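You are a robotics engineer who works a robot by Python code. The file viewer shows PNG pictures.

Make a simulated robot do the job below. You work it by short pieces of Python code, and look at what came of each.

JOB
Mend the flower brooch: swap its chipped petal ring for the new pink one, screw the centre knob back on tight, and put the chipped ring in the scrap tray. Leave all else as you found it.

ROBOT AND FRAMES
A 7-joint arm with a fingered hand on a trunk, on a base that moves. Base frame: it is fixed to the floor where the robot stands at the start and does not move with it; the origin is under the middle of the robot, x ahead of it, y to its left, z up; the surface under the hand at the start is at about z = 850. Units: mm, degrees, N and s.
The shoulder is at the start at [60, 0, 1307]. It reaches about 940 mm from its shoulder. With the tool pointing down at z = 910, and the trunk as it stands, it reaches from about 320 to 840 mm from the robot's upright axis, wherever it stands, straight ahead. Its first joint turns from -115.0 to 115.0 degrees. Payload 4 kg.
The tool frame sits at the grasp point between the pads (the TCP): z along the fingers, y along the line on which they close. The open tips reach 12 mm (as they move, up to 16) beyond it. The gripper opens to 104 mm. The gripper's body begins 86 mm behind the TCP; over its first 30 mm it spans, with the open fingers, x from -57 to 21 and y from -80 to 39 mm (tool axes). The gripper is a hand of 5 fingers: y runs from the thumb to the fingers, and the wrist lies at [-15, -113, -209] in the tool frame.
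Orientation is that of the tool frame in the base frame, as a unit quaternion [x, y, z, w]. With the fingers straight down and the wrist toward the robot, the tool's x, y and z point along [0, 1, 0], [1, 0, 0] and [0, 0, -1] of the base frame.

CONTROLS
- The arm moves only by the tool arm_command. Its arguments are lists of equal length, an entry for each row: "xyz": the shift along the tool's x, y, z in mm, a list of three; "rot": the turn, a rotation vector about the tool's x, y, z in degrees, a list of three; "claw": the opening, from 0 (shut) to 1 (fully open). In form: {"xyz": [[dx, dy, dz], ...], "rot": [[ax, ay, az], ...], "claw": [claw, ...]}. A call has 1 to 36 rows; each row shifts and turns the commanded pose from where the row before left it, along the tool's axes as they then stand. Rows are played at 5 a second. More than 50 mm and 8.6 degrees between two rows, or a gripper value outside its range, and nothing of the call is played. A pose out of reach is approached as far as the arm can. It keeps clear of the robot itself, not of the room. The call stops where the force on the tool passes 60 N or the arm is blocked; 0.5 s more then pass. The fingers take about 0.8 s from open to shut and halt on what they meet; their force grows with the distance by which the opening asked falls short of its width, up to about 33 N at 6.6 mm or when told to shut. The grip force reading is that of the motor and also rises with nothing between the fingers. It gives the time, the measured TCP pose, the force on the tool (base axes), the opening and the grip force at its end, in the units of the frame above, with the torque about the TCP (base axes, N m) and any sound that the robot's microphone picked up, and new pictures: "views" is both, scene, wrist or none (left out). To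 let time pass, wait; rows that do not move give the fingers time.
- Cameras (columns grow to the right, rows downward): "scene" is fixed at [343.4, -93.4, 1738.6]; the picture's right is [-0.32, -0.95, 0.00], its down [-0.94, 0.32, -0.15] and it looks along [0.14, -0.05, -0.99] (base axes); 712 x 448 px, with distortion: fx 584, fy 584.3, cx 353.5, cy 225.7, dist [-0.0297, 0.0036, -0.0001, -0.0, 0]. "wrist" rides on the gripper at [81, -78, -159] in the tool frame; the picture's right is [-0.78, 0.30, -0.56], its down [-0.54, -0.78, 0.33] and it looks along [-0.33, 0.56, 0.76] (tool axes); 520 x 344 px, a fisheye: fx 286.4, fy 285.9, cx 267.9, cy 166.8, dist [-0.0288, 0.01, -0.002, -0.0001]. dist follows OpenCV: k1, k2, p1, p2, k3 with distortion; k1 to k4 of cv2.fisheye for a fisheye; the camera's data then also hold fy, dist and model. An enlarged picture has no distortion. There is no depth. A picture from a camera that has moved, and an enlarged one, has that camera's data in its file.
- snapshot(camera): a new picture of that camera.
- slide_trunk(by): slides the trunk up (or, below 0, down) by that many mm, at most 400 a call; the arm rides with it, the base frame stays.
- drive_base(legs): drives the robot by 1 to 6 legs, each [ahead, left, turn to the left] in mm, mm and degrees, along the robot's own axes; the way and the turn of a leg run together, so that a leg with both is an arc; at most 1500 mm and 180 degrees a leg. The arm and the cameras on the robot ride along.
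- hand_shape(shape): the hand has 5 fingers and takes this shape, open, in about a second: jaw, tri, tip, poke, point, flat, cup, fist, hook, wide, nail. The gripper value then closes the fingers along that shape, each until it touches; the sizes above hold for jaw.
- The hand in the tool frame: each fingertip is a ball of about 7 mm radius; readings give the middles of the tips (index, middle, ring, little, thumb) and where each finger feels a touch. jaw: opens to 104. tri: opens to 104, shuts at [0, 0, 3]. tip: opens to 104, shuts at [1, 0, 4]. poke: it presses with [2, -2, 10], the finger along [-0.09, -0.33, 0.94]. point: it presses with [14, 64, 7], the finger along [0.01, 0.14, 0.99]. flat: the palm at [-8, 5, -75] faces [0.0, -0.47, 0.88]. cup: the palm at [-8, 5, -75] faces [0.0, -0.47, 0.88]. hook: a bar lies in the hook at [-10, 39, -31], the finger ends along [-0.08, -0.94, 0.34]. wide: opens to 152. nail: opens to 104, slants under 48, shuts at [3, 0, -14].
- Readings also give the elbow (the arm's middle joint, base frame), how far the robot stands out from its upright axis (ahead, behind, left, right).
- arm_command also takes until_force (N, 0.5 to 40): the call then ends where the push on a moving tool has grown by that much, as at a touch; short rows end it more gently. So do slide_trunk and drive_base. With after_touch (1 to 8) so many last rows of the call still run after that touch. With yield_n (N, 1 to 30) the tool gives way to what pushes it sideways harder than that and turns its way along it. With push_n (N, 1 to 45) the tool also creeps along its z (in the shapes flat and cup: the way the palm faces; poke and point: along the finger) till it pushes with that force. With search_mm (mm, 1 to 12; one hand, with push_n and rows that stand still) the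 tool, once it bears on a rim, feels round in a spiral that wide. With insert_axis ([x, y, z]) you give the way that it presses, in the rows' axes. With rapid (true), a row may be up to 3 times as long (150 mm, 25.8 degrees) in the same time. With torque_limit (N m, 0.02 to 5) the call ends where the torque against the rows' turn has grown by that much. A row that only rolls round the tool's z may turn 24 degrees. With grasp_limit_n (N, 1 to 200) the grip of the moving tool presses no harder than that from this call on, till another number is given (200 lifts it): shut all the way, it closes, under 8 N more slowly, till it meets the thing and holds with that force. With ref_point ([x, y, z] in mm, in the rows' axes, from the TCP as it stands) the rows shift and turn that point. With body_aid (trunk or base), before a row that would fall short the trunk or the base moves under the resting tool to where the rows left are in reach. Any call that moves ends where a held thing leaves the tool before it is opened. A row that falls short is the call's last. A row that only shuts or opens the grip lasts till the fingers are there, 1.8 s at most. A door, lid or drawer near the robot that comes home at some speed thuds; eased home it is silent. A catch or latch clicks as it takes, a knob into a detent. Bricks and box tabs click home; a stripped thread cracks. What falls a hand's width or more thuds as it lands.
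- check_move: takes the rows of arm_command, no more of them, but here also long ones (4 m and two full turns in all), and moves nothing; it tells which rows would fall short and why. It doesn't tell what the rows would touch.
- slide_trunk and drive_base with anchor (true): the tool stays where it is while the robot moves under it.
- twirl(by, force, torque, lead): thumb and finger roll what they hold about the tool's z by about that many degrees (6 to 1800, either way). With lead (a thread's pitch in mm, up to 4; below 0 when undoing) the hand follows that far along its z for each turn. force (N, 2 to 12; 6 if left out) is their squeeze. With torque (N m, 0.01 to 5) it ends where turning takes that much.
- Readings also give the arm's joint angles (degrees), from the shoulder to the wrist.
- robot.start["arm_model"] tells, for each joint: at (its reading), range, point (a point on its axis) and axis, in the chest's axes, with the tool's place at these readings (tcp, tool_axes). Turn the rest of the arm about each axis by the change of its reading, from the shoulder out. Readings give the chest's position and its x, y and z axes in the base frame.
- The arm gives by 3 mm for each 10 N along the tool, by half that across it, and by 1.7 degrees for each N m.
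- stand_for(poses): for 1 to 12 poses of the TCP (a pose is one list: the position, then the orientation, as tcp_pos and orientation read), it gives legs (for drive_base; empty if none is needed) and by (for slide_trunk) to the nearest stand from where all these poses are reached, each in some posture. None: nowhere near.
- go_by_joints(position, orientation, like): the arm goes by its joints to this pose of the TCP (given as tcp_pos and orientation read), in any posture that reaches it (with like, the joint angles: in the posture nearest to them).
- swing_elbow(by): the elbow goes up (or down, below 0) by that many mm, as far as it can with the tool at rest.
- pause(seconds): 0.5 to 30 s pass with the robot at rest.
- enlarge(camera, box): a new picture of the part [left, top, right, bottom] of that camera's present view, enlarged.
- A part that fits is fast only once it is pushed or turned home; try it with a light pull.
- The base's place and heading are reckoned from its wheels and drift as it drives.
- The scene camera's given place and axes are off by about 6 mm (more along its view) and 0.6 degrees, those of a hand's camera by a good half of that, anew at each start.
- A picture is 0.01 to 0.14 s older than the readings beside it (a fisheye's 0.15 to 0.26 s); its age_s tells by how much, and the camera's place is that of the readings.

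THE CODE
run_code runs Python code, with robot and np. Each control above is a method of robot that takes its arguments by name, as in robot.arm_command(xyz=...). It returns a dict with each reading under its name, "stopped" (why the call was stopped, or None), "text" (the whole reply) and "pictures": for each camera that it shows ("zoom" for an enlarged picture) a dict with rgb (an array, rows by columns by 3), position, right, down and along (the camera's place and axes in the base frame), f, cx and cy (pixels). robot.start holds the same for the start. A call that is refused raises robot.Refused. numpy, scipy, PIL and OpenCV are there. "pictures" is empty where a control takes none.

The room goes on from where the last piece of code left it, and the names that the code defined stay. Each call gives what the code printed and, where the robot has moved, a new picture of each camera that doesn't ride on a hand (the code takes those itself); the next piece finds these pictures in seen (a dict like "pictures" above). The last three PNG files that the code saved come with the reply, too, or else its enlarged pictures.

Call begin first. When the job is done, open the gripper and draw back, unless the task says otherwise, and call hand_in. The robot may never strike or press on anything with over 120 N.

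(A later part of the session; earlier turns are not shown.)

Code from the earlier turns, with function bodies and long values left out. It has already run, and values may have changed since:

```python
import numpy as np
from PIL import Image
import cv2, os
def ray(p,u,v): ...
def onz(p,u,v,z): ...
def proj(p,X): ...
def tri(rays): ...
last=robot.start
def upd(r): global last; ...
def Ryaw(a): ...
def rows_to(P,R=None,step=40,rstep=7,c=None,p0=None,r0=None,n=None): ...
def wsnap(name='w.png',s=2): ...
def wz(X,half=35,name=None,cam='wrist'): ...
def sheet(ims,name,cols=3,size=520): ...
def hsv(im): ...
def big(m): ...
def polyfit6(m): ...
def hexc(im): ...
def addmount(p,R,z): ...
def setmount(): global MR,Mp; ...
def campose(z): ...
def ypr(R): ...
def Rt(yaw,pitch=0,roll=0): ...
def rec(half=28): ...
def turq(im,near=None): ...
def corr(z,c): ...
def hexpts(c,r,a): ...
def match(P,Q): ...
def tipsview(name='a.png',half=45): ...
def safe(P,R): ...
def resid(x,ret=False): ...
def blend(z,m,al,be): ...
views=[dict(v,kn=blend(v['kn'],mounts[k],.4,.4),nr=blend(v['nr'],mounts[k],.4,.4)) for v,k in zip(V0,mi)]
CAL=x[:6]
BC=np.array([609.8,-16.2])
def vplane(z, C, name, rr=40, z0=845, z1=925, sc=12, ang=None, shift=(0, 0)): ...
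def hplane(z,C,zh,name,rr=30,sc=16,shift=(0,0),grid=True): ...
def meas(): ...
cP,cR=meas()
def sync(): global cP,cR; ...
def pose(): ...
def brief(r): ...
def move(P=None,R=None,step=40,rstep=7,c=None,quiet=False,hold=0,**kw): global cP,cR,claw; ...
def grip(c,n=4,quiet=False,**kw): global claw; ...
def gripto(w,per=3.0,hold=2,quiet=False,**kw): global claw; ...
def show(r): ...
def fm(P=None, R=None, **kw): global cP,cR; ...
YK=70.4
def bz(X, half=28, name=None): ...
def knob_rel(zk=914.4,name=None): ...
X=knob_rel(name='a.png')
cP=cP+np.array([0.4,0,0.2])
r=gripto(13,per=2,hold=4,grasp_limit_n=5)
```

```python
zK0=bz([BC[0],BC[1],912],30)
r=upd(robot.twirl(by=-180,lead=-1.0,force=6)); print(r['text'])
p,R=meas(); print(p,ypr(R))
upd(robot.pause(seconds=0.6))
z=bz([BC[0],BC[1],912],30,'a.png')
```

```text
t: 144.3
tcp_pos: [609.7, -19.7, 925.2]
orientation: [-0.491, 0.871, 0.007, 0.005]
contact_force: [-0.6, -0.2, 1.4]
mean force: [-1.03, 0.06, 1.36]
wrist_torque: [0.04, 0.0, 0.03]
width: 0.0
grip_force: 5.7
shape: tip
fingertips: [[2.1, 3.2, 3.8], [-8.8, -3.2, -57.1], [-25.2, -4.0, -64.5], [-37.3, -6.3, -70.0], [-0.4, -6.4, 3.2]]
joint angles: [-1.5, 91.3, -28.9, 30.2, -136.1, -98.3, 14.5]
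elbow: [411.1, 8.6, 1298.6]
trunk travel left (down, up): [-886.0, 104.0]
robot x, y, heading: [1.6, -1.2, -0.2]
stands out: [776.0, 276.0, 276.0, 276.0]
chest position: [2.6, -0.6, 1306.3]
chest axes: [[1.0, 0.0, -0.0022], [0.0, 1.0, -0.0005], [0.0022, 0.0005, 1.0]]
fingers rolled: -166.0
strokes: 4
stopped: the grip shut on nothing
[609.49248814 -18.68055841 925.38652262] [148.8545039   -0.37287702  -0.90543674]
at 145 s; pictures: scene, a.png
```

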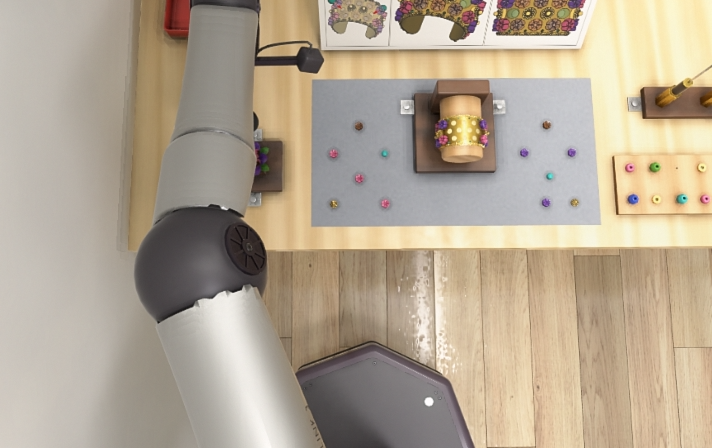

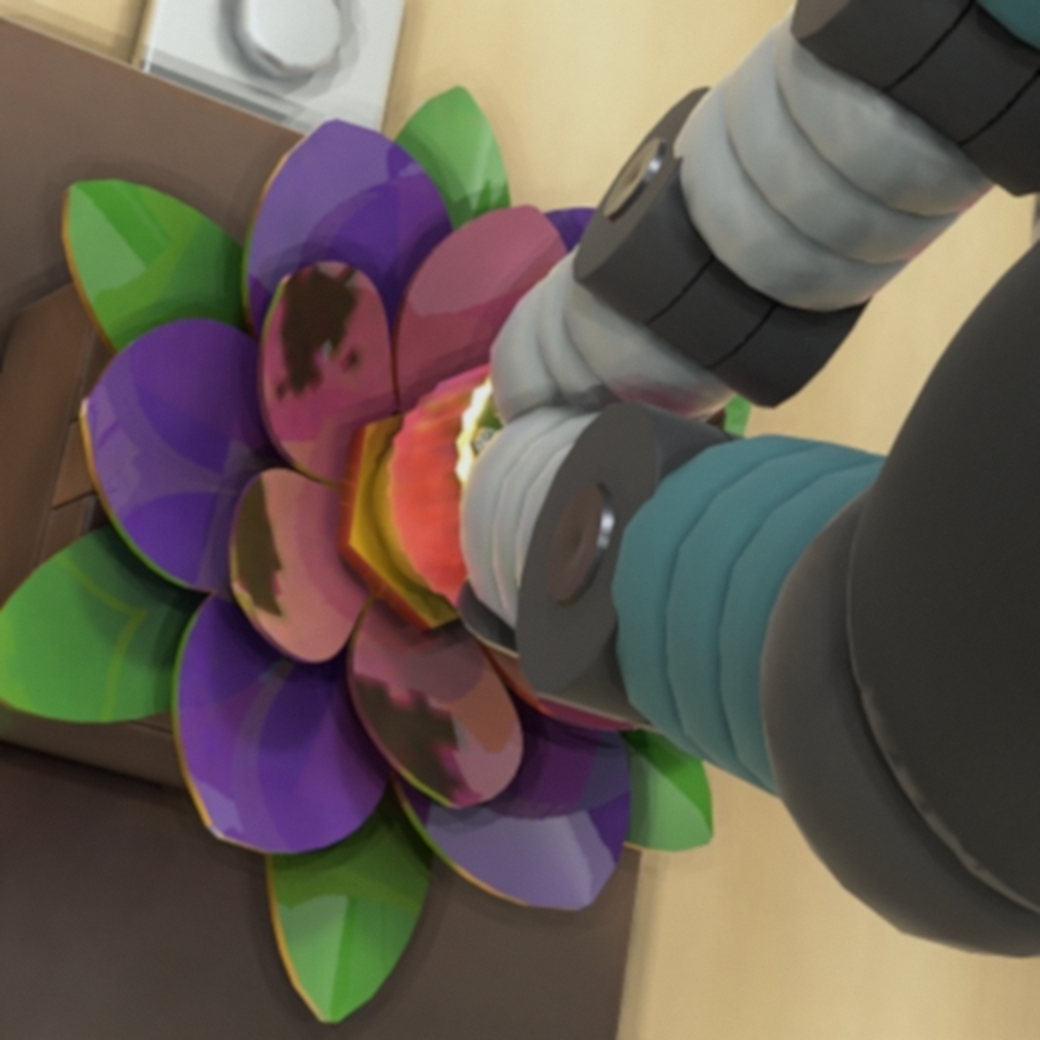

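```python
sync(); claw=0.0
r=move(cP+[0,0,4],hold=1)
gripto(30)
fm([BC[0],BC[1],935],Rt(110)); fm([BC[0],BC[1],935],Rt(70.4)); fm([BC[0],BC[1],930],Rt(70.4)); print(last['joint angles'])
print(knob_rel())
z=bz([BC[0],BC[1],912],30,'a.png')
I=vplane(z,BC,'b.png',25,885,925,20)
I=vplane(zK0,BC,'c.png',25,885,925,20)
```

```text
t 146.0 cmd [609.6 -18.6 929.4] [148.9  -0.4  -0.9] err [-0.8  0.9 -0.4] [-0.  0.  0.] F [1.1, -0.8, 0.4] T [-0.02, 0.0, -0.06] w 0.0 g 4.6 stop None
t 154.6 c 30.0 w 28.6 g 0.0 I [-0.1, 22.2, 4.7] T [0.3, -22.8, 3.9] F [0.03, -0.05, 0.01] T [0.01, 0.01, -0.02] {} None
t 156.7 cmd [609.8 -16.2 935. ] [110.   0.   0.] err [ 0.2 -0.2 -0.6] [-0.3 -0.3 -0.3] F [-0.16, 0.18, -0.19] T [0.0, 0.03, -0.01] w 28.6 g 0.0 stop None
t 158.5 cmd [609.8 -16.2 935. ] [70.4  0.   0. ] err [-1.2  1.  -0.7] [-0.2 -0.2  0.3] F [0.71, -0.21, 0.03] T [-0.02, -0.01, -0.03] w 28.6 g 0.0 stop None
t 159.3 cmd [609.8 -16.2 930. ] [70.4  0.   0. ] err [-0.4  0.7 -0.7] [-0.3 -0.2 -0.2] F [0.11, 0.07, -0.02] T [0.03, -0.01, 0.01] w 28.6 g 0.0 stop None
[-0.4, 73.5, -23.3, 73.0, -101.8, -59.7, 46.2]
[608.69069822 -16.73219789 914.4       ]
elev 57.9 azim 25.0
elev 55.6 azim 25.1
at 160 s; pictures: scene, a.png, b.png, c.png
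```

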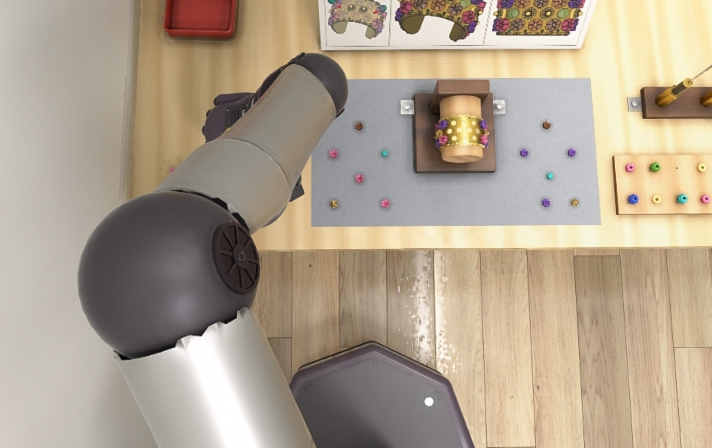

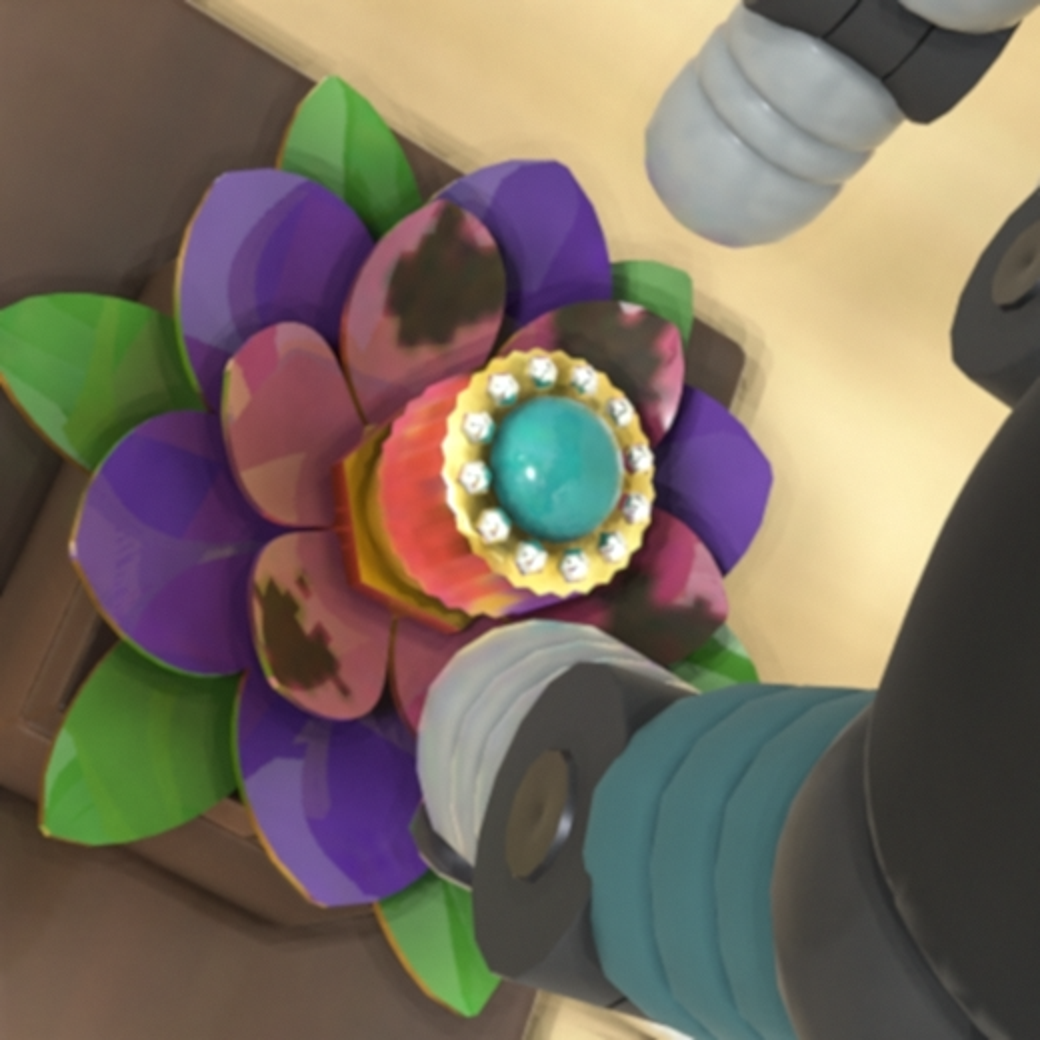

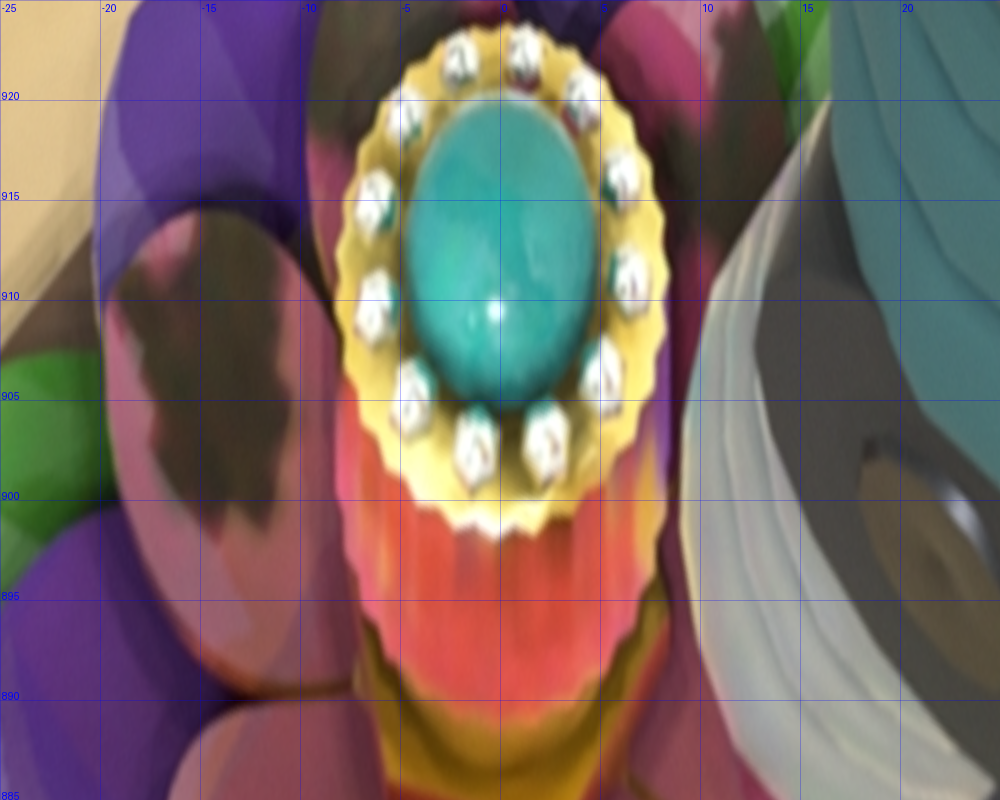

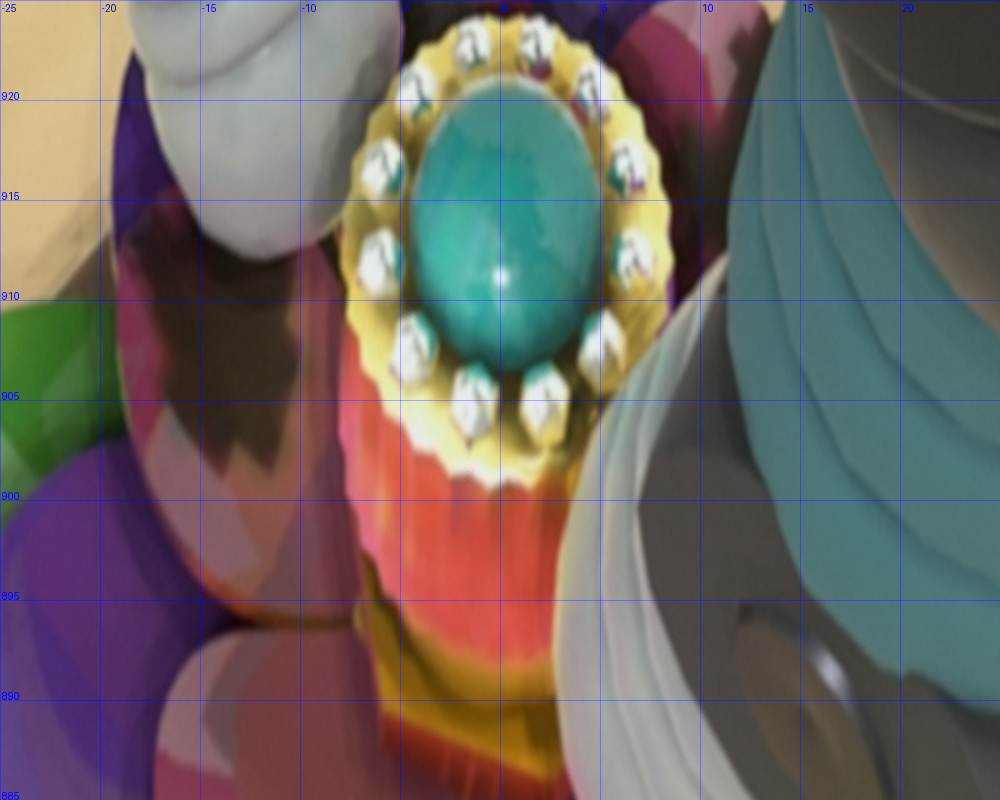

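```python
def kphase(zk=914.4,name=None,pause=0.5):
    if pause: upd(robot.pause(seconds=pause))
    z=bz([cP[0],cP[1],zk],26,name); c,m=turq(z['rgb'],np.array([270,250])); q=corr(z,CAL)
    X=onz(q,*c,zk); t=np.radians(np.arange(0,360,2.)); acc=0
    h=z['rgb'].astype('f4'); b=h[...,2]+0*h[...,0]
    for rr in (6.3,6.7,7.1):
        U=np.array([proj(q,X+[rr*np.cos(a),rr*np.sin(a),-0.3]) for a in t]).astype('f4')
        s=cv2.remap(b,U[None,:,0],U[None,:,1],cv2.INTER_LINEAR)[0]
        acc=acc+np.mean((s-s.mean())*np.exp(12j*t))
    return X,(np.degrees(np.angle(acc))/12)%30,abs(acc)/3
print(kphase())
def aim(zt,R,zk=914.4,tol=0.5,it=4,C=None):
    global cP
    C=BC if C is None else C
    for i in range(it):
        r=move([C[0],C[1],zt],R,hold=2,quiet=True)
        p,_=meas(); cP[2]+=0.3*(p[2]-cP[2])
        X=knob_rel(zk); d=X[:2]-C
        print('  aim',d.round(2),(p-cP).round(1))
        if np.linalg.norm(d)<tol: break
        cP[:2]-=d*0.6
gripto(24)
aim(921,Rt(70.4))
r=move([BC[0],BC[1],914.4],step=2,hold=3); show(r); print(kphase())
r=gripto(8,per=2,hold=4,grasp_limit_n=14); brief(r); print(kphase())
for y in (78,86,94):
    r=move(R=Rt(y),rstep=2,hold=3); show(r); print(kphase())
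z=bz([BC[0],BC[1],912],30,'a.png')
```

```text
(array([608.6721942 , -16.69182617, 914.4       ]), np.float64(13.68465144688598), np.float64(25.125551678160765))
t 161.7 c 24.0 w 23.6 g 0.0 I [0.3, 19.1, 3.6] T [-0.5, -19.0, 3.0] F [-0.23, 0.09, -0.07] T [-0.01, -0.04, 0.04] {} None
  aim [-1.26 -0.12] [ 0.1 -0.1  0.5]
  aim [-0.5   0.34] [-0.4 -0.8  0.2]
  aim [-0.52  0.33] [-0.4 -0.8  0.2]
  aim [ 0.22 -0.71] [-0.8 -0.1  0.5]
t 168.0 cmd [609.8 -16.2 914.4] [70.4  0.   0. ] err [-1.5 -0.5 -1. ] [-0.2 -0.1 -0.2] F [-0.03, 0.15, 0.36] T [0.01, 0.03, -0.02] w 23.9 g 0.0 stop None
t 168.0 c 24.0 w 23.9 g 0.0 I [0.3, 19.1, 3.6] T [-0.3, -20.2, 2.9] F [-0.03, 0.15, 0.36] T [0.01, 0.03, -0.02] {} None
(array([609.91545925, -16.52906028, 914.4       ]), np.float64(12.971511172786903), np.float64(14.368465254341823))
t 171.5 c 8.0 w 13.8 g 14.2 I [1.6, 12.0, 3.0] T [0.1, -16.4, 2.3] F [-0.5, -0.48, 0.42] T [-0.06, 0.04, 0.03] {'touch': [[0.1, 7.2, 2.8], None, None, None, [3.0, -17.9, 11.2]]} None
t 171.5 cmd [609.8 -16.2 914.4] [70.4  0.   0. ] err [-1.6 -0.7 -0.6] [-0.1 -0.1 -0.2] F [-0.5, -0.48, 0.42] T [-0.06, 0.04, 0.03] w 13.8 g 14.2 stop None
(array([610.14104852, -17.91590123, 914.4       ]), np.float64(10.89956228440042), np.float64(16.615759566960776))
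t 173.5 cmd [609.8 -16.2 914.4] [78.  0.  0.] err [-1.5 -0.1 -0.6] [-0.  -0.1 -0.2] F [-0.03, -0.83, 1.9] T [-0.06, 0.04, -0.01] w 13.3 g 14.1 stop None
t 173.5 c 8.0 w 13.3 g 14.1 I [1.6, 12.0, 3.0] T [1.6, -15.7, 2.2] F [-0.03, -0.83, 1.9] T [-0.06, 0.04, -0.01] {'touch': [[-0.5, 6.5, 2.8], None, None, None, [2.8, -13.7, 7.0]]} None
(array([609.61296931, -17.63898374, 914.4       ]), np.float64(10.215229460314202), np.float64(14.440433054761835))
t 175.9 cmd [609.8 -16.2 914.4] [86.  0.  0.] err [-0.6  0.8 -0.6] [0.  0.1 0. ] F [-1.55, -0.45, 1.69] T [0.01, -0.01, -0.01] w 11.4 g 14.0 stop None
t 175.9 c 8.0 w 11.4 g 14.0 I [1.4, 10.3, 4.1] T [2.4, -10.8, 1.1] F [-1.55, -0.45, 1.69] T [0.01, -0.01, -0.01] {'touch': [[0.2, 7.9, 3.3], None, None, None, [0.4, -7.2, 1.3]]} None
(array([614.68220174, -15.13254064, 914.4       ]), np.float64(10.727565316858483), np.float64(17.366988762053882))
t 178.2 cmd [609.8 -16.2 914.4] [94.  0.  0.] err [-1.   0.4  0.9] [-0.1  0.2 -0. ] F [-2.34, 0.07, 2.75] T [-0.01, 0.01, -0.04] w 11.6 g 14.1 stop None
t 178.2 c 8.0 w 11.6 g 14.1 I [1.4, 10.3, 4.1] T [0.1, -8.7, 1.9] F [-2.34, 0.07, 2.75] T [-0.01, 0.01, -0.04] {'touch': [[-0.3, 7.1, 2.4], None, None, None, [-2.0, -6.6, 2.8]]} None
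Traceback (most recent call last):
  File "code28", line 28, in <module>
    r=move(R=Rt(y),rstep=2,hold=3); show(r); print(kphase())
                                                   ~~~~~~^^
  File "code28", line 4, in kphase
    z=bz([cP[0],cP[1],zk],26,name); c,m=turq(z['rgb'],np.array([270,250])); q=corr(z,CAL)
                                        ~~~~^^^^^^^^^^^^^^^^^^^^^^^^^^^^^^
  File "code10", line 11, in turq
    return best[1],best[2]
           ~~~~^^^
TypeError: 'NoneType' object is not subscriptable
at 179 s; pictures: scene, 360_zoom.png, 365_zoom.png, 370_zoom.png
```

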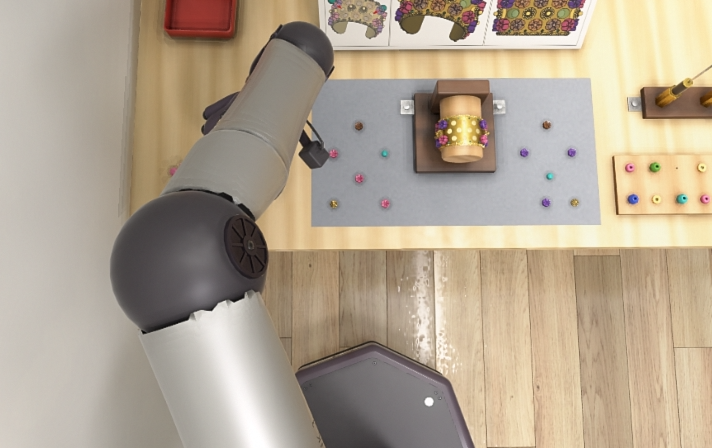

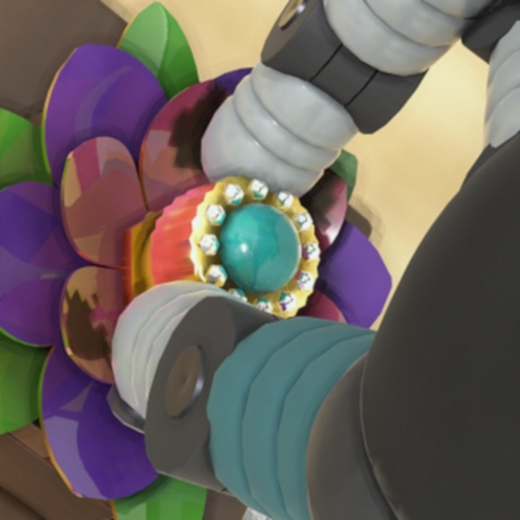

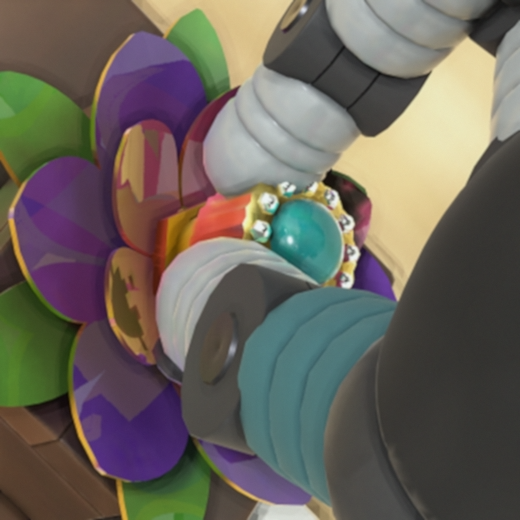

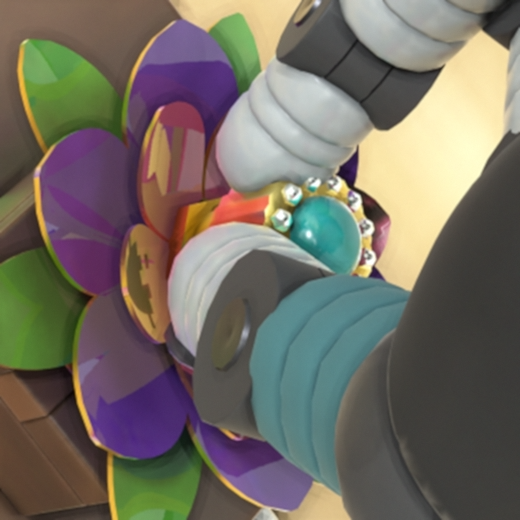

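```python
z=bz([BC[0],BC[1],895],45,'a.png')
w=wsnap()
show(last); print(last['joint angles'])
Image.fromarray(views[6]['kn']['rgb']).resize((1040,1040),Image.BICUBIC).save('b.png')
```

```text
t 178.7 c 8.0 w 11.6 g 14.2 I [1.4, 10.3, 4.1] T [0.1, -8.7, 1.9] F [-2.42, -0.72, 2.68] T [0.02, -0.01, -0.05] {'touch': [[-0.5, 6.8, 2.2], None, None, None, [-2.1, -6.4, 1.8]]} None
[-0.1, 80.9, -25.6, 58.4, -113.2, -72.7, 39.8]
at 179 s; pictures: a.png, w.png, b.png
```

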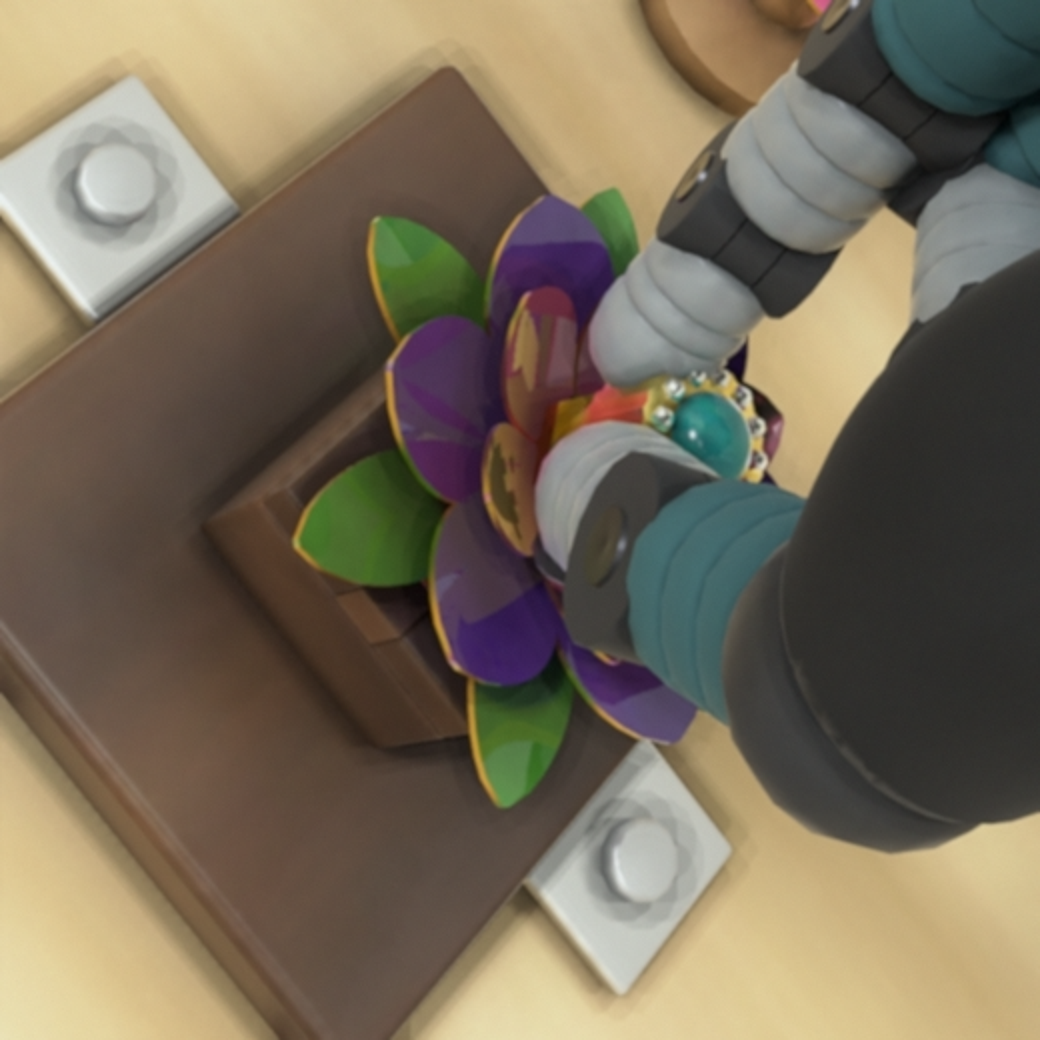

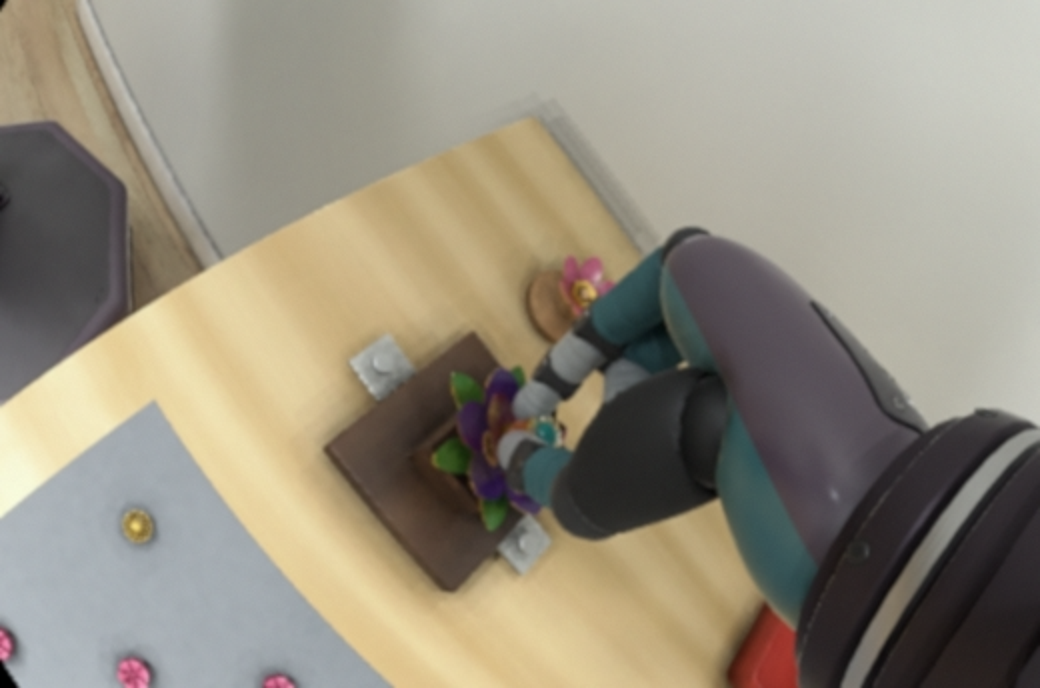

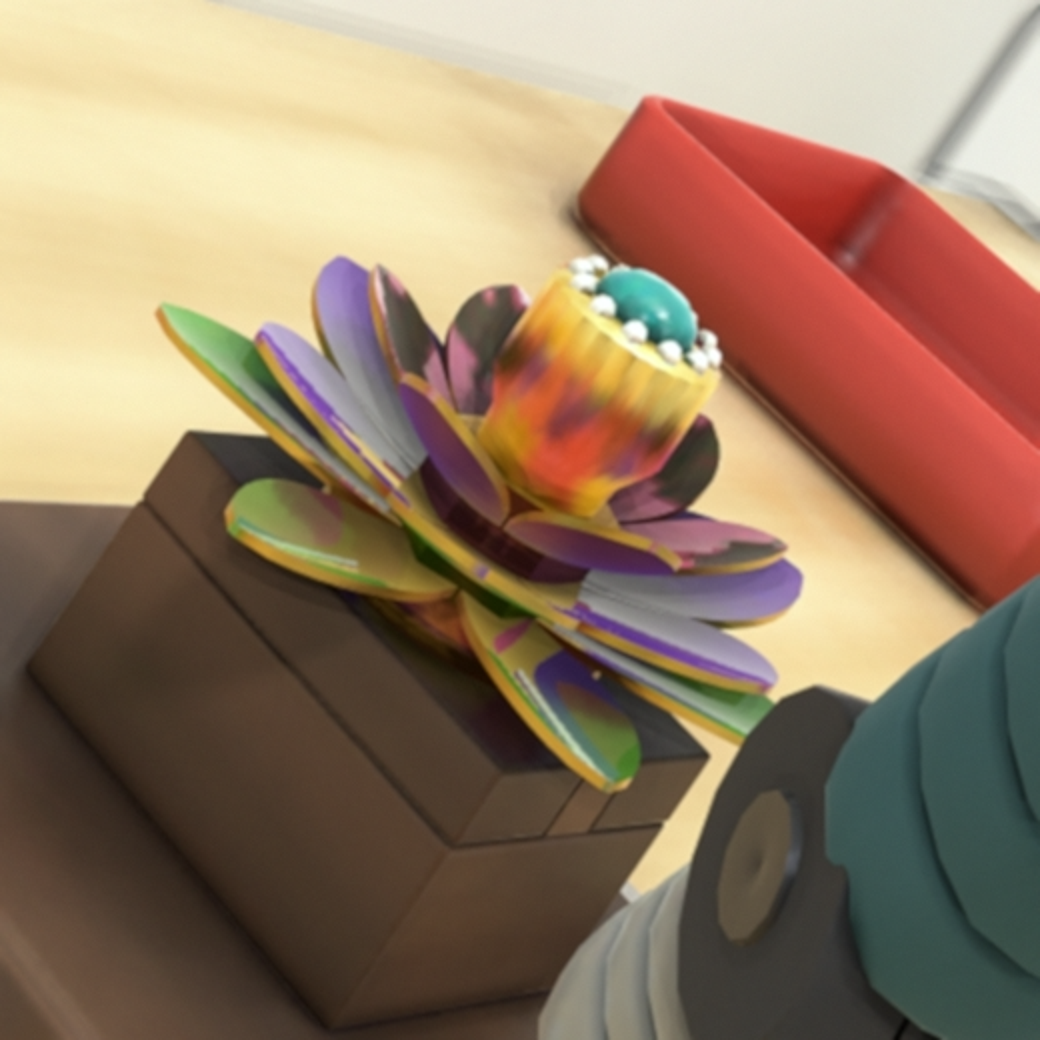

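```python
ims=[]
for wd in (12,16,20,25):
    r=gripto(wd,per=1.0,hold=3); upd(robot.pause(seconds=0.5))
    ims.append(bz([BC[0],BC[1],900],36)['rgb'])
sheet(ims,'a.png',2)
```

```text
t 180.8 c 12.0 w 14.0 g 4.4 I [1.5, 10.3, 3.0] T [1.8, -11.3, 1.1] F [-2.17, -0.44, 3.81] T [0.01, 0.03, -0.04] {'touch': [[-0.5, 7.0, 3.5], None, None, None, [-0.8, -9.1, 5.2]]} None
t 183.3 c 16.0 w 18.5 g 1.5 I [0.8, 12.3, 3.2] T [1.0, -12.3, 1.5] F [-1.44, -0.02, 2.87] T [-0.03, 0.02, -0.05] {'touch': [[-1.1, 7.1, 3.0], None, None, None, [0.4, -10.5, 6.2]]} None
t 185.9 c 20.0 w 20.7 g 3.3 I [-0.1, 14.8, 2.6] T [1.1, -13.8, 2.1] F [-0.62, -0.15, 0.67] T [0.0, 0.01, 0.0] {'touch': [[1.9, 13.3, 9.1], None, None, None, [-0.3, -12.7, 8.5]]} None
t 188.9 c 25.0 w 24.7 g 0.0 I [-1.0, 17.4, 3.3] T [1.3, -18.2, 1.8] F [-0.12, -1.07, 1.71] T [0.01, 0.02, 0.02] {'touch': [[4.0, 18.9, 11.3], None, None, None, [-1.8, -18.5, 11.4]]} None
at 189 s; pictures: scene, a.png
```

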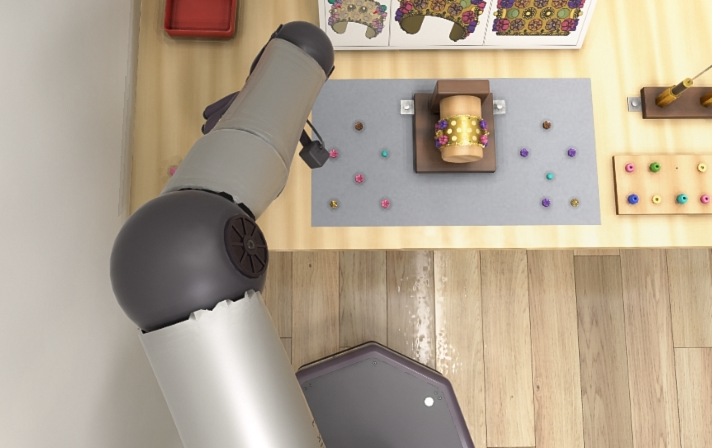

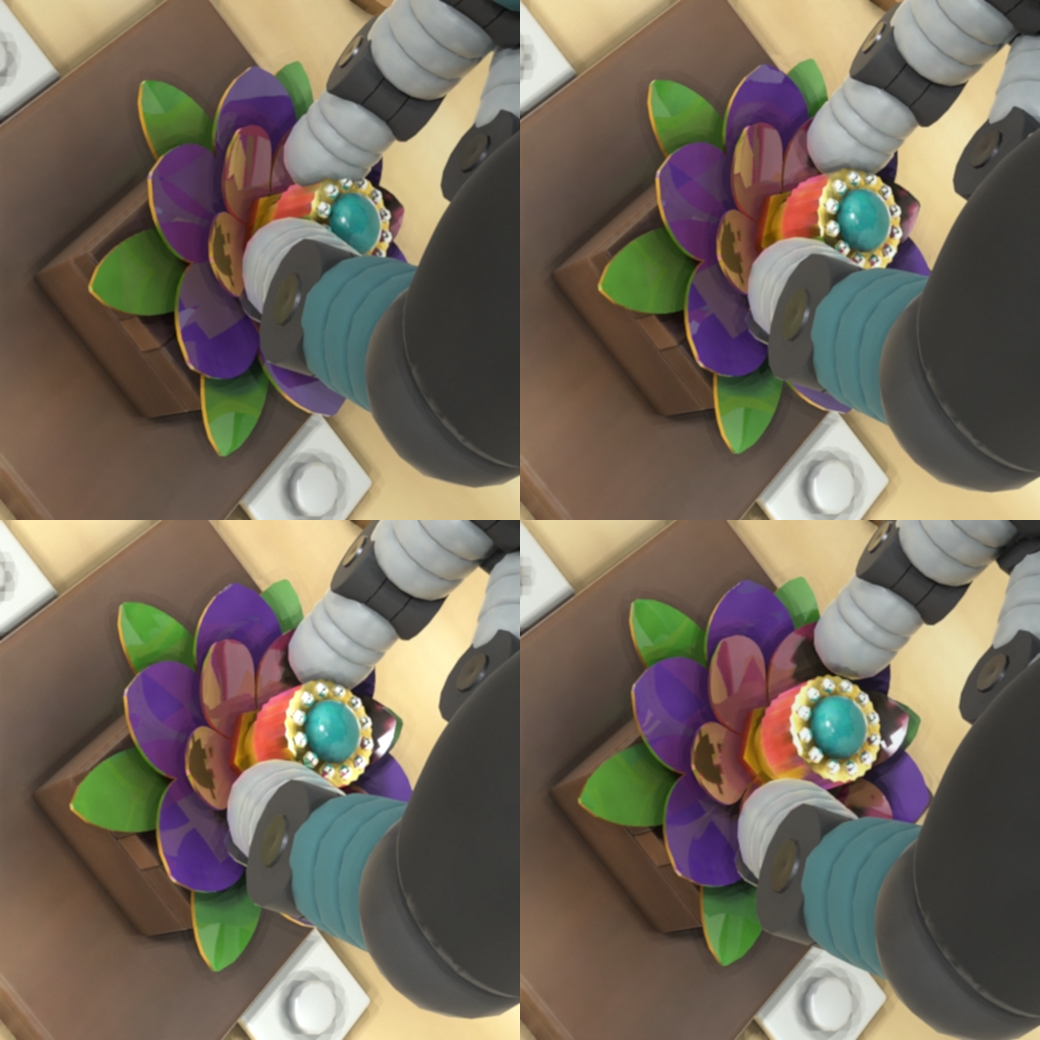

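```python
fm([BC[0],BC[1],935],step=4); fm([BC[0],BC[1],960],Rt(70.4))
print(kphase(name='a.png'))
fm([BC[0]-10,BC[1],985],Rt(40))
r=upd(robot.hand_shape(shape='tri')); claw=1.0; print(r['fingertips'],r['width'])
for wd in (45,30,22,16):
    r=gripto(wd,per=4,hold=3); print(r['fingertips'])
upd(robot.pause(seconds=0.6))
z=bz(cP,45,'b.png'); print(last['joint angles'],last['elbow'])
```

```text
t 191.3 cmd [609.8 -16.2 935. ] [94.  0.  0.] err [-0.5 -0.  -0.5] [-0.1  0.3 -0.1] F [-0.14, 0.0, 0.25] T [-0.02, -0.03, 0.0] w 26.9 g 0.0 stop None
t 192.6 cmd [609.8 -16.2 960. ] [70.4  0.   0. ] err [-1.4 -0.4  0.5] [-0.1  0.  -0.1] F [-0.04, -0.39, 0.2] T [0.03, -0.03, 0.02] w 26.9 g 0.0 stop None
(array([609.88815156, -16.27017618, 914.4       ]), np.float64(13.797254417808205), np.float64(23.593557988775114))
t 194.5 cmd [599.8 -16.2 985. ] [40.  0.  0.] err [-1.2 -0.3 -0.3] [0.1 0.2 0.2] F [-0.05, -0.05, -0.02] T [0.02, 0.01, -0.01] w 26.9 g 0.1 stop None
[[8.0, 58.6, 3.9], [-9.3, 53.6, 3.7], [-25.1, -7.1, -54.9], [-36.1, -8.2, -61.9], [0.5, -58.7, 1.6]] 95.6
t 200.2 c 45.0 w 44.9 g 0.0 I [9.0, 29.6, 4.1] T [-0.4, -29.5, 3.2] F [0.11, 0.06, -0.07] T [0.04, 0.03, 0.01] {} None
[[9.0, 29.6, 4.1], [-8.5, 30.1, 4.0], [-25.1, -7.1, -54.9], [-36.1, -8.2, -61.9], [-0.4, -29.5, 3.2]]
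t 202.4 c 30.0 w 31.5 g 0.1 I [8.7, 21.9, 4.1] T [-0.1, -23.1, 3.4] F [-0.05, -0.06, 0.08] T [0.01, 0.03, 0.0] {} None
[[8.7, 21.9, 4.1], [-9.3, 22.1, 2.4], [-24.7, -6.9, -56.2], [-36.1, -8.2, -61.9], [-0.1, -23.1, 3.4]]
t 204.2 c 22.0 w 21.2 g 0.1 I [7.9, 18.0, 3.9] T [-0.1, -17.3, 2.9] F [0.38, -0.16, -0.3] T [0.02, -0.02, -0.01] {} None
[[7.9, 18.0, 3.9], [-9.0, 17.8, 4.1], [-25.5, -7.2, -55.3], [-36.1, -8.2, -61.9], [-0.1, -17.3, 2.9]]
t 205.8 c 16.0 w 14.4 g 0.0 I [9.5, 14.7, 4.5] T [0.0, -16.0, 2.6] F [0.03, -0.09, 0.24] T [0.01, 0.0, 0.03] {} None
[[9.5, 14.7, 4.5], [-9.4, 15.4, 3.9], [-24.6, -7.4, -56.1], [-36.1, -8.2, -61.9], [0.0, -16.0, 2.6]]
[-4.4, 59.8, -23.0, 92.5, -85.7, -43.7, 55.0] [362.9, 23.6, 1480.9]
at 206 s; pictures: scene, a.png, b.png
```

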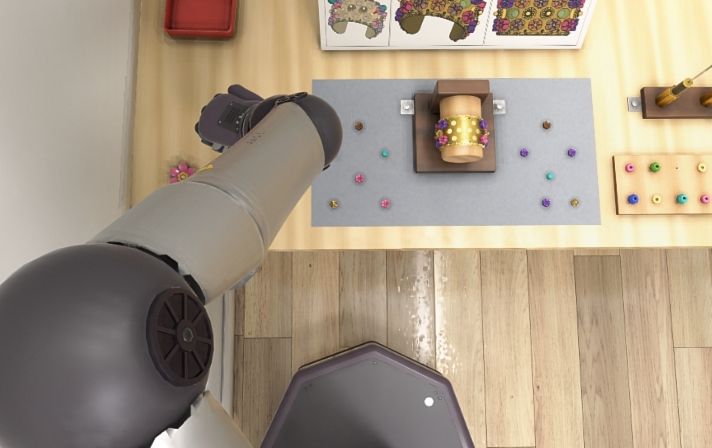

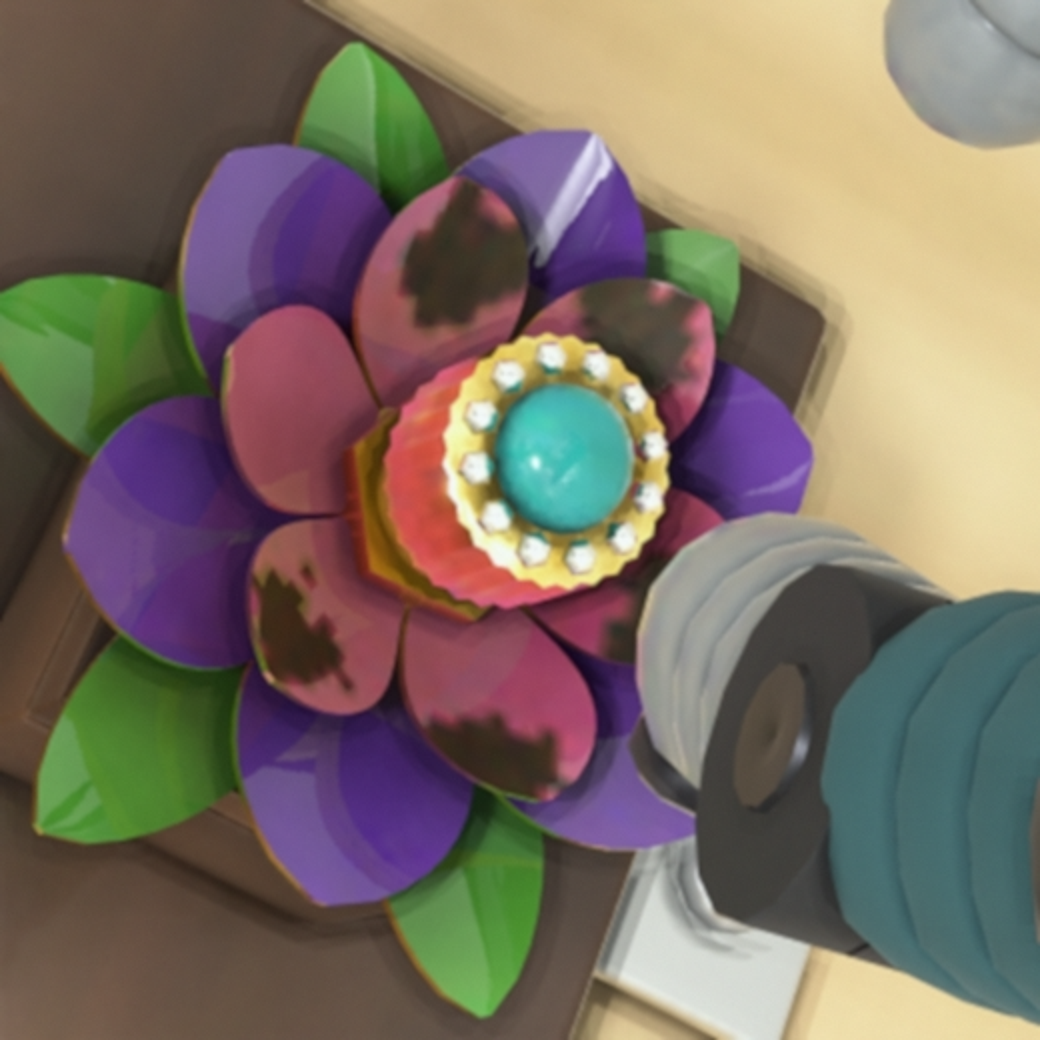

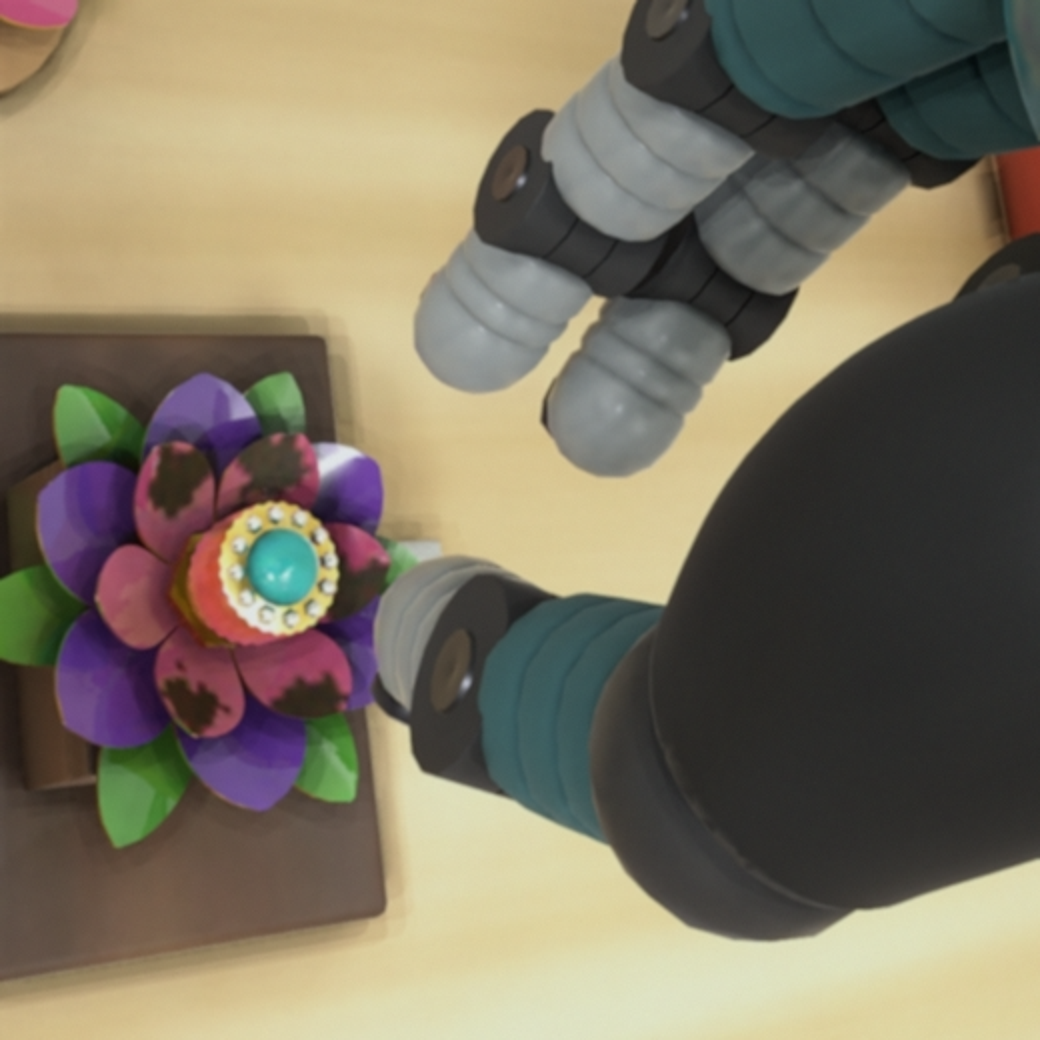

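```python
gripto(23,per=4)
OFF=np.array([0,1.8,0.])   # knob axis in the tool frame with the tri grip
def tcp_for(C,zt,R): return np.r_[np.array(C)[:2]-R.apply(OFF)[:2],zt]
def knob_rel(zk=914.4,name=None):
    return kphase(zk,name)[0]
def aim(zt,R,zk=914.4,tol=0.5,it=4,C=None):
    global cP
    C=BC if C is None else C
    for i in range(it):
        r=move(tcp_for(C,zt,R),R,hold=2,quiet=True)
        p,_=meas(); cP[2]+=0.3*(p[2]-cP[2])
        X,ph,a=kphase(zk); d=X[:2]-C
        print('  aim',d.round(2),(p-cP).round(1),'phase',round(ph,1))
        if np.linalg.norm(d)<tol: break
        cP[:2]-=d*0.6
fm(tcp_for(BC,950,Rt(10.4)),Rt(10.4)); fm(tcp_for(BC,930,Rt(10.4)))
print(last['joint angles'],last['elbow'])
aim(924,Rt(10.4))
r=move(tcp_for(BC,915.4,cR),step=2,hold=3); show(r); print(kphase())
r=gripto(8,per=1.5,hold=4,grasp_limit_n=6); print(r['fingertips']); brief(r); print(kphase(name='a.png'))
```

```text
t 207.8 c 23.0 w 21.8 g 0.1 I [9.7, 19.7, 4.2] T [0.6, -18.7, 2.9] F [0.13, 0.2, -0.02] T [0.01, 0.03, 0.0] {} None
t 209.2 cmd [608.  -16.5 950. ] [10.4  0.   0. ] err [-1.   0.4 -0.1] [ 0.1 -0.2  0.1] F [-0.04, -0.86, -0.17] T [0.0, 0.02, -0.01] w 21.8 g 0.0 stop None
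t 209.9 cmd [608.  -16.5 930. ] [10.4 -0.   0. ] err [ 0.9 -0.1  0.3] [ 0.  -0.1  0.1] F [-0.1, 0.1, -0.69] T [0.01, 0.03, -0.01] w 21.8 g 0.1 stop None
[-9.7, 65.5, -21.0, 95.6, -49.4, -28.2, 50.1] [373.4, 52.4, 1450.7]
  aim [-0.43  0.65] [ 0.2  1.3 -0.6] phase 13.6
  aim [-0.45  0.65] [ 0.4  1.2 -0.5] phase 13.6
  aim [ 0.28 -0.17] [-0.9  1.4  0.1] phase 13.5
t 215.2 cmd [608.  -16.5 915.4] [10.4  0.   0. ] err [-0.2  2.1  1.4] [-0.  -0.2  0.2] F [-0.27, -0.04, 1.75] T [0.02, -0.03, 0.0] w 21.9 g 0.1 stop None
t 215.2 c 23.0 w 21.9 g 0.1 I [9.8, 18.7, 4.1] T [0.6, -18.7, 2.9] F [-0.27, -0.04, 1.75] T [0.02, -0.03, 0.0] {'touch': [[11.2, 19.2, 12.7], None, None, None, None]} None
(array([610.00004121, -16.10728924, 914.4       ]), np.float64(14.401867899892828), np.float64(28.713656901343555))
t 218.7 c 8.0 w 14.2 g 5.8 I [8.8, 13.1, 2.9] T [1.3, -12.1, 1.6] F [-0.04, -0.25, 0.28] T [0.02, -0.01, 0.0] {'touch': [[4.0, 9.0, 2.8], [-5.1, 9.9, 3.9], None, None, [-0.7, -5.9, 1.0]]} None
[[8.8, 13.1, 2.9], [-7.8, 14.3, 4.0], [-24.7, -4.3, -65.8], [-36.9, -5.1, -70.6], [1.3, -12.1, 1.6]]
t 218.7 cmd [608.  -16.5 915.4] [10.4  0.   0. ] err [-0.6  1.7  1. ] [-0.  -0.2  0.2] F [-0.04, -0.25, 0.28] T [0.02, -0.01, 0.0] w 14.2 g 5.8 stop None
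(array([609.99447159, -16.09586774, 914.4       ]), np.float64(13.897412549172687), np.float64(25.888324700996204))
at 219 s; pictures: scene, a.png
```

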